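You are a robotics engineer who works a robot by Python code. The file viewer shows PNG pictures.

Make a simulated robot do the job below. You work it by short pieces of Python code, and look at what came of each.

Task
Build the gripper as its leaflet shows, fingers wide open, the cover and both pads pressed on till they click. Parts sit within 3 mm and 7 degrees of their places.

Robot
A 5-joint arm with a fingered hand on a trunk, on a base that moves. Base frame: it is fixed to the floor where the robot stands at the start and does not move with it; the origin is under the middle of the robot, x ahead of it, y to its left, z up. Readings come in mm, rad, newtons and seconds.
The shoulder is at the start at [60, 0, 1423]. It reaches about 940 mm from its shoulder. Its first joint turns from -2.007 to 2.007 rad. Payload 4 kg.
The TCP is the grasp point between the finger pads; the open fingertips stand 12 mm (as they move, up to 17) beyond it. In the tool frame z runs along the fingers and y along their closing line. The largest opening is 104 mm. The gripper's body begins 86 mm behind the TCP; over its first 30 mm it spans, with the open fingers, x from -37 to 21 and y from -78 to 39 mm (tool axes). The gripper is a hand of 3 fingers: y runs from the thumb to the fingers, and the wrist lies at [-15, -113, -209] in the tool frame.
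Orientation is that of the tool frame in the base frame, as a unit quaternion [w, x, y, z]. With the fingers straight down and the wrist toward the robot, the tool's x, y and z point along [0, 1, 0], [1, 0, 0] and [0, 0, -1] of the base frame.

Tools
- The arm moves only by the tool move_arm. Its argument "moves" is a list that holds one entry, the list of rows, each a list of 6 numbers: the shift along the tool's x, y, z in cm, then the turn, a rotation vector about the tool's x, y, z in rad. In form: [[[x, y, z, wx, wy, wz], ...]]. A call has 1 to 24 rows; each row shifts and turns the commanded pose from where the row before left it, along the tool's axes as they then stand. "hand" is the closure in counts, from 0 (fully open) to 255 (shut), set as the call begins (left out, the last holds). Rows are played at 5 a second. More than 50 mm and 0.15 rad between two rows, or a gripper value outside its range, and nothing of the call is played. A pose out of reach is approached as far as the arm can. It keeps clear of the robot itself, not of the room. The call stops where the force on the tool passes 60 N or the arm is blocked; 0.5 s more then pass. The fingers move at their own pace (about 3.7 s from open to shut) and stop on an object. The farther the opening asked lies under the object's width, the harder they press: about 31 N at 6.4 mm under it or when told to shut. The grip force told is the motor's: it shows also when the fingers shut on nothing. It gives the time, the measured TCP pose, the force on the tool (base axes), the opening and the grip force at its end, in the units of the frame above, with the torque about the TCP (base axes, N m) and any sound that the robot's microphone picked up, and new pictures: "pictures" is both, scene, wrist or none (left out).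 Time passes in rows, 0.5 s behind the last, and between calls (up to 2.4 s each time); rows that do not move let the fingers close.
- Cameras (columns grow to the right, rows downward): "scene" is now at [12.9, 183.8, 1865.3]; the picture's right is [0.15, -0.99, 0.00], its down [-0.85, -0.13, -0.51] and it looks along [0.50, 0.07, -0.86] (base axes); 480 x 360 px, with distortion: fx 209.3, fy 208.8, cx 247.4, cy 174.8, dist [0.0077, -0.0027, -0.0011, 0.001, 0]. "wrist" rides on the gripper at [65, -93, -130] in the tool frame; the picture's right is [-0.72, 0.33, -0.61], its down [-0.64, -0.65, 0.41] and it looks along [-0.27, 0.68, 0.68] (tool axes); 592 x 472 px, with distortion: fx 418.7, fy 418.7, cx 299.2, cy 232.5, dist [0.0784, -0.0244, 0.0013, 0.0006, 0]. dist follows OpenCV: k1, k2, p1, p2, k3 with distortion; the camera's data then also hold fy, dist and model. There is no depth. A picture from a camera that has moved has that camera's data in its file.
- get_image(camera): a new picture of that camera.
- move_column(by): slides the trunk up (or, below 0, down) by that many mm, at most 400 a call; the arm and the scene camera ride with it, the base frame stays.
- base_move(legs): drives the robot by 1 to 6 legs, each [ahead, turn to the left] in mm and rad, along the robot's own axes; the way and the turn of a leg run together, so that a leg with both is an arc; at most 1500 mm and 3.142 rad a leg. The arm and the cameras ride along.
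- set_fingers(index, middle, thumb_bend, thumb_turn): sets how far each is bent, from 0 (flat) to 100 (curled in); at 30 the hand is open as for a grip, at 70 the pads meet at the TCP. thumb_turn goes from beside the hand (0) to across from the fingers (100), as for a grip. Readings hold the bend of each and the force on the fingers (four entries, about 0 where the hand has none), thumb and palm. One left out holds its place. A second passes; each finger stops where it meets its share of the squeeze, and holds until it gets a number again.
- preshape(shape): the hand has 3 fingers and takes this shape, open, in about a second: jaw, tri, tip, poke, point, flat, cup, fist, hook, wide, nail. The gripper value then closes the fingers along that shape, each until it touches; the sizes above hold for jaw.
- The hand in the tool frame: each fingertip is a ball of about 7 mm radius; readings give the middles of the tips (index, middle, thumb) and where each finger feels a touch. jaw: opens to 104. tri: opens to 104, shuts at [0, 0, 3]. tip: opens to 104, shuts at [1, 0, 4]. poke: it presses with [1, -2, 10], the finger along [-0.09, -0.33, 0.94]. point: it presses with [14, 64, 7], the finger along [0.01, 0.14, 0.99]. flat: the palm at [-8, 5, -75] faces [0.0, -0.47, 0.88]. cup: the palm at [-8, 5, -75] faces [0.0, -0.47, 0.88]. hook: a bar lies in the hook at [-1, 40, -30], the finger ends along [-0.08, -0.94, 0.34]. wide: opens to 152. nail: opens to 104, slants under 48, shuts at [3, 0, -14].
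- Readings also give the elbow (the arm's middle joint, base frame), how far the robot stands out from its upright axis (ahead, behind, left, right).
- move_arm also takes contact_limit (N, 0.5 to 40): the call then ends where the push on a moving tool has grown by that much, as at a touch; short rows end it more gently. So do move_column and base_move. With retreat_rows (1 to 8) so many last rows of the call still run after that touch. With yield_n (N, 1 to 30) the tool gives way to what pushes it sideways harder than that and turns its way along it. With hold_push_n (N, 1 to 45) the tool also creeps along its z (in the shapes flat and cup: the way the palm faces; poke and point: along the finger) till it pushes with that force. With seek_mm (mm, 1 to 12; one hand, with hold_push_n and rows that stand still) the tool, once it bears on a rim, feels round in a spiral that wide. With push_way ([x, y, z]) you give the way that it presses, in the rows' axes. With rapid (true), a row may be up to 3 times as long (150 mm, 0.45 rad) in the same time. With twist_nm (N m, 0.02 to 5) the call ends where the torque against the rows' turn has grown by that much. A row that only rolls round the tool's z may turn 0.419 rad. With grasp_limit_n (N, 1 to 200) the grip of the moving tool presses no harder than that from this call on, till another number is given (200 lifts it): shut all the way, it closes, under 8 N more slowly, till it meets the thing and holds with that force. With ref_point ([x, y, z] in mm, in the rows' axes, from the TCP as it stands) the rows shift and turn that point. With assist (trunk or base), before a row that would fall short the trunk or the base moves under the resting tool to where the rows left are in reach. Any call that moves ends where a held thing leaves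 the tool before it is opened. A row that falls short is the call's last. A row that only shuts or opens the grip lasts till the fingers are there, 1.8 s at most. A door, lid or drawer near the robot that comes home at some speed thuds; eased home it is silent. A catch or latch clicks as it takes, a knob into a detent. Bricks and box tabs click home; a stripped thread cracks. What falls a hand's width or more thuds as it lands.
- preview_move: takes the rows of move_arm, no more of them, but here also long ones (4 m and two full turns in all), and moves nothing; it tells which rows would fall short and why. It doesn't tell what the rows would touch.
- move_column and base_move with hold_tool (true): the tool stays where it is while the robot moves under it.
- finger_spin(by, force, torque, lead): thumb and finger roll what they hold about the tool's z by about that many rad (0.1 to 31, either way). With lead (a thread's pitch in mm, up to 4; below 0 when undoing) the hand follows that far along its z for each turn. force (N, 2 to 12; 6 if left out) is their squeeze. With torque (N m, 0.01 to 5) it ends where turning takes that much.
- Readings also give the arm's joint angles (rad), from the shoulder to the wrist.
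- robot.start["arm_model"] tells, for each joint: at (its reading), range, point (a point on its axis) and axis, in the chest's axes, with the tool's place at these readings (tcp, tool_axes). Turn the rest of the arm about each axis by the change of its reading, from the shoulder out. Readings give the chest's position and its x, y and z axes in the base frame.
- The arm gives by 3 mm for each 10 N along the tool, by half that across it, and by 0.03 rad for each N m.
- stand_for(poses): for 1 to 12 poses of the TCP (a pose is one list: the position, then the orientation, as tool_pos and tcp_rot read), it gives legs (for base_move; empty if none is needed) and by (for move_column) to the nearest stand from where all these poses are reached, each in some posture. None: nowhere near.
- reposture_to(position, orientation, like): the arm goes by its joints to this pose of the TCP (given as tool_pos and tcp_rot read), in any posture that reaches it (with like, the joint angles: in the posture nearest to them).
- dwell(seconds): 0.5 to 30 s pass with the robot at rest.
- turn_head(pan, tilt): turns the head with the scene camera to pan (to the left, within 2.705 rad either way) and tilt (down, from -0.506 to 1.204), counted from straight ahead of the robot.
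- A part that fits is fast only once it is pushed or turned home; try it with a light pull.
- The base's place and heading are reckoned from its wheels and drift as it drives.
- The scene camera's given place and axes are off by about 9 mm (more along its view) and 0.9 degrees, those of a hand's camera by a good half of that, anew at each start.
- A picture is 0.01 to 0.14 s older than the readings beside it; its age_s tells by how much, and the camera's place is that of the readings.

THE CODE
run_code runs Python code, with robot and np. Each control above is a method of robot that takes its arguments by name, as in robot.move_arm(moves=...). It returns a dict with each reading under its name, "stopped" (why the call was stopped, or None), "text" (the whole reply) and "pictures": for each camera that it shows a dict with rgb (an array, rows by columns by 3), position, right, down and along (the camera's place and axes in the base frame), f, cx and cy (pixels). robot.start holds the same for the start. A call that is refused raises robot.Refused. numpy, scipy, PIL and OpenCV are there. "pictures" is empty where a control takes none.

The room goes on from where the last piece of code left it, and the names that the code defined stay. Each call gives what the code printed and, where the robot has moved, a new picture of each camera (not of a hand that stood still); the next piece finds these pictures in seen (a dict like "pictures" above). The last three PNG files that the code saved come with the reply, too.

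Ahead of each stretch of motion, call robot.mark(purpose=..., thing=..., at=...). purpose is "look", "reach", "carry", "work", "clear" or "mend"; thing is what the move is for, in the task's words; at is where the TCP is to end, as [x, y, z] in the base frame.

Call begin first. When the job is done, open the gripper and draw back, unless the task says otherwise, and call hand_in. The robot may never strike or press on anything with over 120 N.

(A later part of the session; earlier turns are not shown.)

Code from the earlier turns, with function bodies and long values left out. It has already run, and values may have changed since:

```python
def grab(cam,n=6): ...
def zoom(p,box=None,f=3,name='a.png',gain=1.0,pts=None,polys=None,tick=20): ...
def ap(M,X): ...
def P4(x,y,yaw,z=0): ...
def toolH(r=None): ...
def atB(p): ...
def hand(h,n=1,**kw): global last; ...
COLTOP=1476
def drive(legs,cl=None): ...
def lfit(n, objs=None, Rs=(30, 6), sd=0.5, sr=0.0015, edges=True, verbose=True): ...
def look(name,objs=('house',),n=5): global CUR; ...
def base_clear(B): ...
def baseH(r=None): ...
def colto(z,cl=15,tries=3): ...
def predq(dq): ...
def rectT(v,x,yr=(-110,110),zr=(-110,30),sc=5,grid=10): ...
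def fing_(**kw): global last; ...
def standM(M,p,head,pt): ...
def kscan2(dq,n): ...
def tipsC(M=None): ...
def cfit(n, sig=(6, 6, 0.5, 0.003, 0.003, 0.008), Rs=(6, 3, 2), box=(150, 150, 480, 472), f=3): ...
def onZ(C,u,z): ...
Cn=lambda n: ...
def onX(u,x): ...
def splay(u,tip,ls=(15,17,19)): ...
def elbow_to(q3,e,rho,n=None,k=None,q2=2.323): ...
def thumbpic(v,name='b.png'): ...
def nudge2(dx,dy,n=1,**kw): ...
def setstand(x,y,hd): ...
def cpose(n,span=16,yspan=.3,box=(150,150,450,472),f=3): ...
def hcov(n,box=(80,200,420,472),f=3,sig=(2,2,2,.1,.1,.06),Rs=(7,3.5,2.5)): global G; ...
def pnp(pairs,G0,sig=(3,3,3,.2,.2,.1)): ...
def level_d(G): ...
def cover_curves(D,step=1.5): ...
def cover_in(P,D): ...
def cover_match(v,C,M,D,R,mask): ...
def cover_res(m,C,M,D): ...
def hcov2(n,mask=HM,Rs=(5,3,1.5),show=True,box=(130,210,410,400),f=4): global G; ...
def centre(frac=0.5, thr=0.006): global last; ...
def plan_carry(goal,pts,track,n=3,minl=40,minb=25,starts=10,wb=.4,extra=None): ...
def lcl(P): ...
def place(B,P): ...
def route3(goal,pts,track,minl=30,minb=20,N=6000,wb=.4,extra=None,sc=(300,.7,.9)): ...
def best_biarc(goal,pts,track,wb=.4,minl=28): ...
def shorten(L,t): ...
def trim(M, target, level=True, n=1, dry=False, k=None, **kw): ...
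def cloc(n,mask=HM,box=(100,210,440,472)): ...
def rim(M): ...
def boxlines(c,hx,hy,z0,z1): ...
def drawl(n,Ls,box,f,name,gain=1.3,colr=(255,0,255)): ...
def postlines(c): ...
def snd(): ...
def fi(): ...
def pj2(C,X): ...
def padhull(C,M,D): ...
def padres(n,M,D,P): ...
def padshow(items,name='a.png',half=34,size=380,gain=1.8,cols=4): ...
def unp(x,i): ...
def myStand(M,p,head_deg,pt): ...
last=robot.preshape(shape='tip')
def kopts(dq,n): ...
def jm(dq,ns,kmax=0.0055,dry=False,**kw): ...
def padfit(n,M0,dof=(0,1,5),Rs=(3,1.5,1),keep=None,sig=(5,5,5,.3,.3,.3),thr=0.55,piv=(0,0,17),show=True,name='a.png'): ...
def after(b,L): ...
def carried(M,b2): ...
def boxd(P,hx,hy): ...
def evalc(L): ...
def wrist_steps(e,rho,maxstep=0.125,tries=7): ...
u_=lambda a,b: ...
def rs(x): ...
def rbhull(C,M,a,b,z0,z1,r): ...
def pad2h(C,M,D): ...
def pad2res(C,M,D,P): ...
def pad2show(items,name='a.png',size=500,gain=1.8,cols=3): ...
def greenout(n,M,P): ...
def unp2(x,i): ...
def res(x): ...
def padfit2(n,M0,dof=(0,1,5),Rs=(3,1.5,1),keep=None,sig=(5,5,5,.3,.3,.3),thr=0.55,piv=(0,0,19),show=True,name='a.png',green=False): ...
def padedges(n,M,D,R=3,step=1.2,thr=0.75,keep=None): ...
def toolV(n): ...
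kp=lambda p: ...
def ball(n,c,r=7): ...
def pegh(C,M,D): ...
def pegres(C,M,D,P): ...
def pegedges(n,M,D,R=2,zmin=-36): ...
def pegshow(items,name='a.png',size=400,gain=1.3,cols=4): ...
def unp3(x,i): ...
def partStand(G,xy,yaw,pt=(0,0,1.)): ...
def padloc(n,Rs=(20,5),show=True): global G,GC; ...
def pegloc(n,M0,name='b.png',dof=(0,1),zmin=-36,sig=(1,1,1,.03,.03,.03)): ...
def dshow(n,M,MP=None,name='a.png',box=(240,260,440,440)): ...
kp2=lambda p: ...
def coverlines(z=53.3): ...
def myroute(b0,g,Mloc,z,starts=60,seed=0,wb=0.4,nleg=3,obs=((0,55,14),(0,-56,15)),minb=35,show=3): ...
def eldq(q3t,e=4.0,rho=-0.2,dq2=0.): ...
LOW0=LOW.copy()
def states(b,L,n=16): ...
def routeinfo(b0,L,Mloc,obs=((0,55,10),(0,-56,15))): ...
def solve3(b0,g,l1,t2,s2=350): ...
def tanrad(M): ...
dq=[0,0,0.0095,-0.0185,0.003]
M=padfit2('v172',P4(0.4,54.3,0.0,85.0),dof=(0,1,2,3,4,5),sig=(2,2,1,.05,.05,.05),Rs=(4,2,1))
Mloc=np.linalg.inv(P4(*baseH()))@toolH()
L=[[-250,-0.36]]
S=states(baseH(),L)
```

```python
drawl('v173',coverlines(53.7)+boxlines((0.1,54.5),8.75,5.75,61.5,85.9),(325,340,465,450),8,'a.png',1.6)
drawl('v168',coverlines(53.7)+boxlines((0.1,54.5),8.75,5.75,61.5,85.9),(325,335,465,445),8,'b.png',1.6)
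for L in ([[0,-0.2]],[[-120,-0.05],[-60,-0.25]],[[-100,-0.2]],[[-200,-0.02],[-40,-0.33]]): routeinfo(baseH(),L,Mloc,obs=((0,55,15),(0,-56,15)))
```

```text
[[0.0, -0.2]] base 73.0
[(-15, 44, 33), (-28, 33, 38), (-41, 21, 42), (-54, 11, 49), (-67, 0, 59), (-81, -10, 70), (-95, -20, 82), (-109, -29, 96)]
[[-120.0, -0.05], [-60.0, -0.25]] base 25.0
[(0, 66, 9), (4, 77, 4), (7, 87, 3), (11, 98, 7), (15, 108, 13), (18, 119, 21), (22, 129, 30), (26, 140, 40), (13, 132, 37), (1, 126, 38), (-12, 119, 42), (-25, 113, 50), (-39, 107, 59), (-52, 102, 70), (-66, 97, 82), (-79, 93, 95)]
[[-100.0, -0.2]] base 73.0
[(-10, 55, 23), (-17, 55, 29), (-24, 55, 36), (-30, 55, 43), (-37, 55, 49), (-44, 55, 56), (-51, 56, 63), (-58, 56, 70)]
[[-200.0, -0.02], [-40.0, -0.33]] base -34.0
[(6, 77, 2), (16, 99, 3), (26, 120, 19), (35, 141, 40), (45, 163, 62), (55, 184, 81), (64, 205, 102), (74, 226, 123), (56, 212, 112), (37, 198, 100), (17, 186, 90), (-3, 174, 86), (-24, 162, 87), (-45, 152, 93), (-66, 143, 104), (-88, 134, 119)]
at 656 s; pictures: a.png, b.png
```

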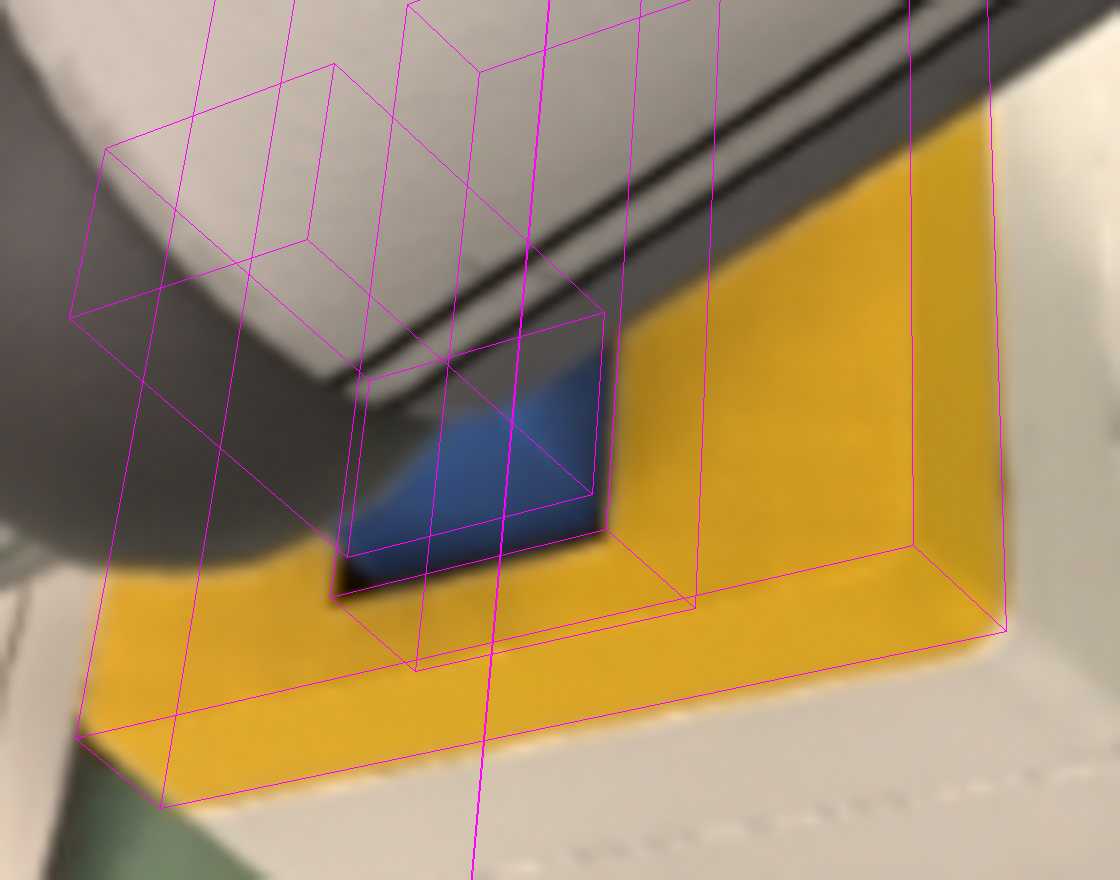

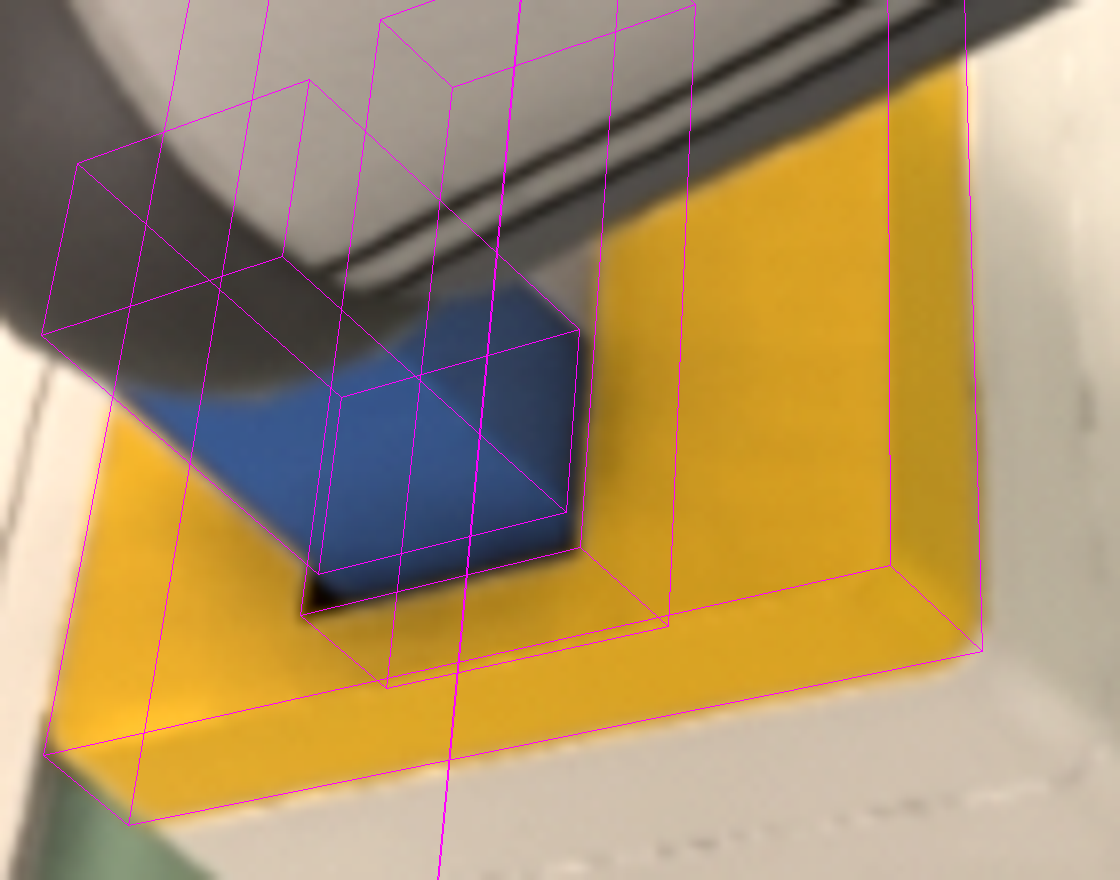

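```python
L=[[-135,-0.29]]; routeinfo(baseH(),L,Mloc,obs=((0,55,15),(0,-56,15)))
S=states(baseH(),L)
if base_clear(S).min()>40:
    pe=(P4(*S[-1])@Mloc)[:3,3]
    robot.mark(purpose="clear", thing="gripper", at=list(map(float,atB(pe))))
    drive(L); snd()
    look('v174',('house',)); lfit('v174',Rs=(30,5))
    drawl('v174',coverlines(53.5)+boxlines((0,55.2),11.5,8.75,86,109.2)+boxlines((0,-55.2),11.5,8.75,86,109.2),(60,200,400,472),3,'a.png',1.4)
```

```text
[[-135.0, -0.29]] base 71.0
[(-14, 54, 27), (-24, 53, 37), (-35, 51, 48), (-45, 51, 58), (-56, 51, 66), (-66, 51, 73), (-77, 51, 80), (-87, 52, 87)]
q2 2.29 win (np.float64(-0.004), np.float64(0.006))
t 659.7 tcp [503.7, 403.1, 931.1] q [-1.248  2.29   0.377 -1.07   1.539] col 1475.1 F [0.2, -0.4, -0.1] w 95.6 0.0 ["stopped in leg 1: the robot was blocked (arm near the robot's body); the commanded pose is now the measured one"]
  base want [-404.507  653.667   -2.303] odom [-472.401  558.369   -2.056] xyz [-17.2  52.6 131.2] head -9.3 e 2.3 rho 0.5
[]
v174 leaf 125 0.04 [('house', 42, 1.02)] dv [-0.6 -0.   0. ] xyz [-16.2  53.4 130.6] head -9.3 e 2.4 rho 0.5 shift [ 1.   0.8 -0.6]
at 660 s; pictures: scene, wrist, a.png
```

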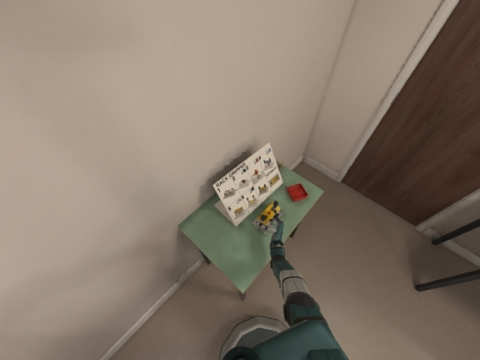

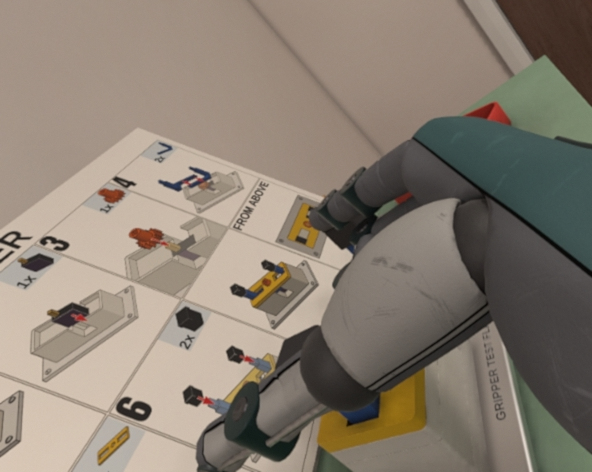

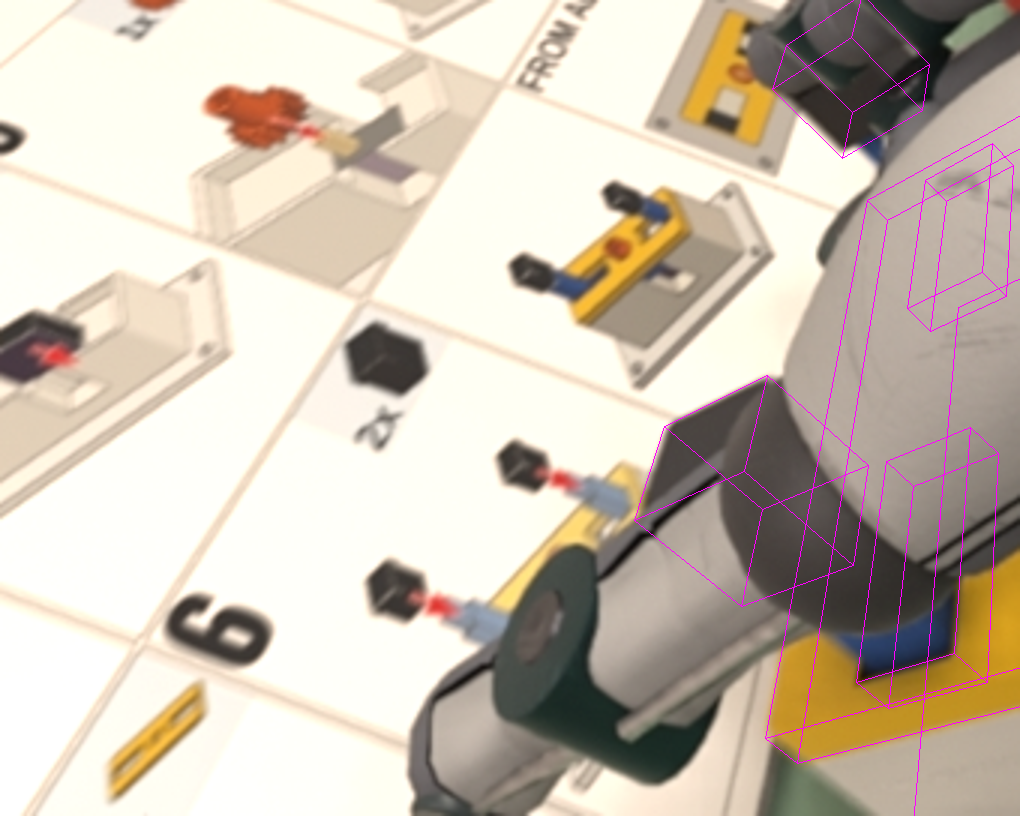

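```python
jm([0.005,0.02,-0.04,0.02,0],(1,))
L=[[-125,-0.27]]; routeinfo(baseH(),L,np.linalg.inv(P4(*baseH()))@toolH(),obs=((0,55,15),(0,-56,15)))
drive(L); snd()
look('v175',('house',)); lfit('v175',Rs=(30,5))
drawl('v175',coverlines(53.5)+boxlines((0,55.2),11.5,8.75,86,109.2)+boxlines((0,-55.2),11.5,8.75,86,109.2),(20,200,380,472),3,'a.png',1.4)
```

```text
1 ooooooooooooOoooooooooooo
choice (0.0002, 1, 0.0)
t 663.7 tcp [504.3, 401.8, 931.9] q [-1.243  2.302  0.351 -1.056  1.539] col 1474.1 F [0.2, -0.9, 0.6] w 95.6 0.1 []
xyz [-16.   50.8 130.6] head -9.6 e 2.3 rho 0.5
[[-125.0, -0.27]] base 61.0
[(-26, 49, 40), (-36, 48, 50), (-46, 48, 58), (-56, 48, 64), (-66, 48, 71), (-76, 48, 77), (-86, 49, 84), (-96, 50, 91)]
q2 2.302 win (np.float64(-0.006), np.float64(0.006))
t 667.3 tcp [440.1, 365.6, 931.1] q [-1.243  2.306  0.349 -1.054  1.539] col 1476.0 F [-0.3, -0.2, 0.0] w 95.6 0.0 []
  base want [-396.592  661.984   -2.326] odom [-399.046  659.99    -2.316] xyz [-92.4  52.5 130.2] head -24.4 e 2.5 rho 0.4
[]
v175 leaf 82 0.04 [('house', 43, 0.77)] dv [ 0.3  0.  -0. ] xyz [-96.5  49.2 130.5] head -24.9 e 2.4 rho 0.5 shift [-4.1 -3.3 -8. ]
at 668 s; pictures: scene, wrist, a.png
```

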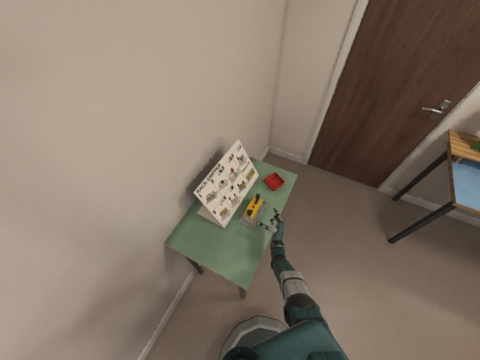

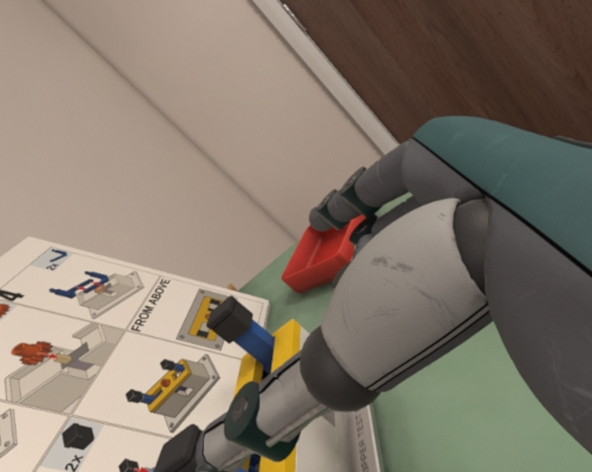

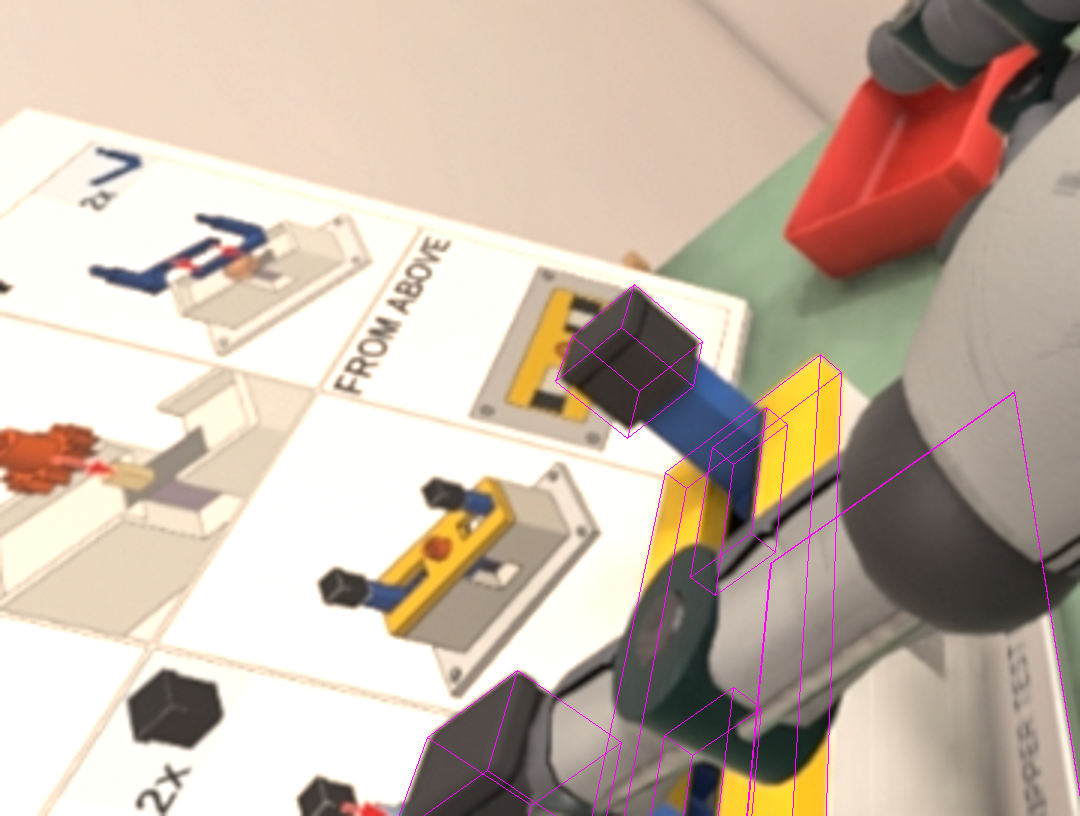

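```python
A=padfit2('v175',P4(0.2,-56.4,0,84.85),dof=(0,1,5),show=False,Rs=(2,1))
A2_=padfit2('v161',P4(0.2,-56.4,0,84.85),dof=(0,1,2,3,4,5),sig=(2,2,2,.05,.05,.05),show=False,Rs=(2,1))
B_=padfit2('v172',P4(0.4,54.3,0,84.85),dof=(0,1,5),show=False,Rs=(2,1))
p=grab('scene',6); zoom(p,(150,125,320,300),6,'a.png',1.5)
print(last['text'])
```

```text
v175 127 0.13 +- [0.13 0.19 1.63] xyz [  0.5 -56.6  84.8] tilt(x,y) [0. 0.] yaw 3.0
v161 100 0.07 +- [0.7  0.97 0.12 0.85 0.59 2.72] xyz [  1.  -57.4  84.8] tilt(x,y) [-0.2  0.2] yaw -0.3
v172 197 0.08 +- [0.06 0.06 0.44] xyz [ 0.4 54.1 84.8] tilt(x,y) [0. 0.] yaw -0.3
t: 667.3
tool_pos: [440.1, 365.6, 931.1]
tcp_rot: [-0.029, 0.721, 0.036, 0.692]
ft_force: [-0.3, -0.2, 0.0]
wrist_torque: [0.0, 0.01, -0.02]
grip_width: 95.6
grasp_force: 0.0
shape: tip
bend: [31.0, 93.0, 34.0, 98.0]
finger forces: [0.0, 0.1, 0.0, 0.0, 0.0, 0.0]
fingertips: [[-1.3, 57.2, 3.4], [-9.6, -3.8, -47.8], [0.0, -59.9, 0.3]]
joint angles: [-1.243, 2.306, 0.0, 0.349, 0.0, -1.054, 1.539]
elbow: [50.0, 565.3, 1220.9]
trunk travel left (down, up): [-988.0, 2.0]
robot x, y, heading: [-126.5, 740.7, -1.799]
stands out: [307.0, 286.0, 667.0, 326.0]
chest position: [-127.8, 741.3, 1476.0]
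chest axes: [[-0.2263, -0.9741, -0.0002], [0.9741, -0.2263, -0.0002], [0.0002, -0.0002, 1.0]]
head pan, tilt: [1.201, 0.951]
stops so far: 84
at 670 s; pictures: a.png
```

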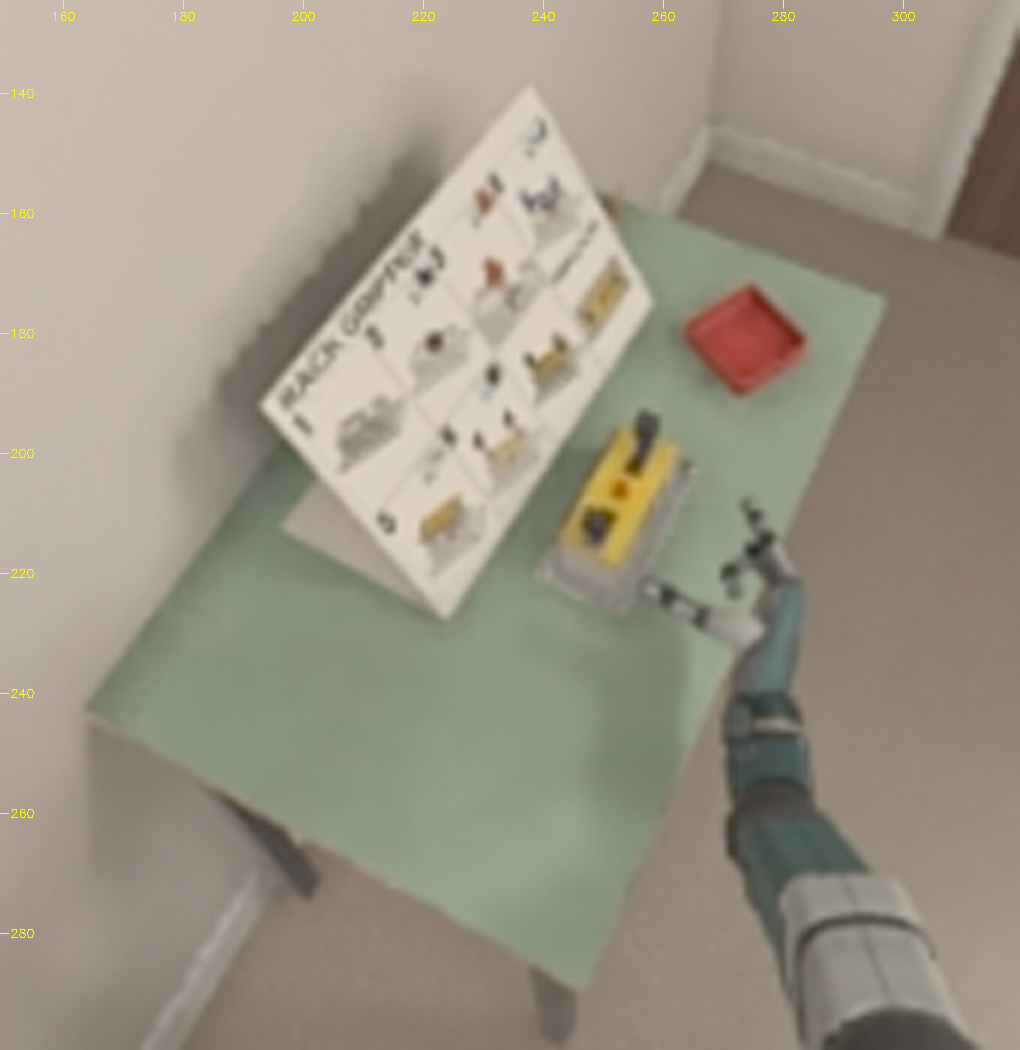

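Request:
hand_in()

```text
Handed in.
```

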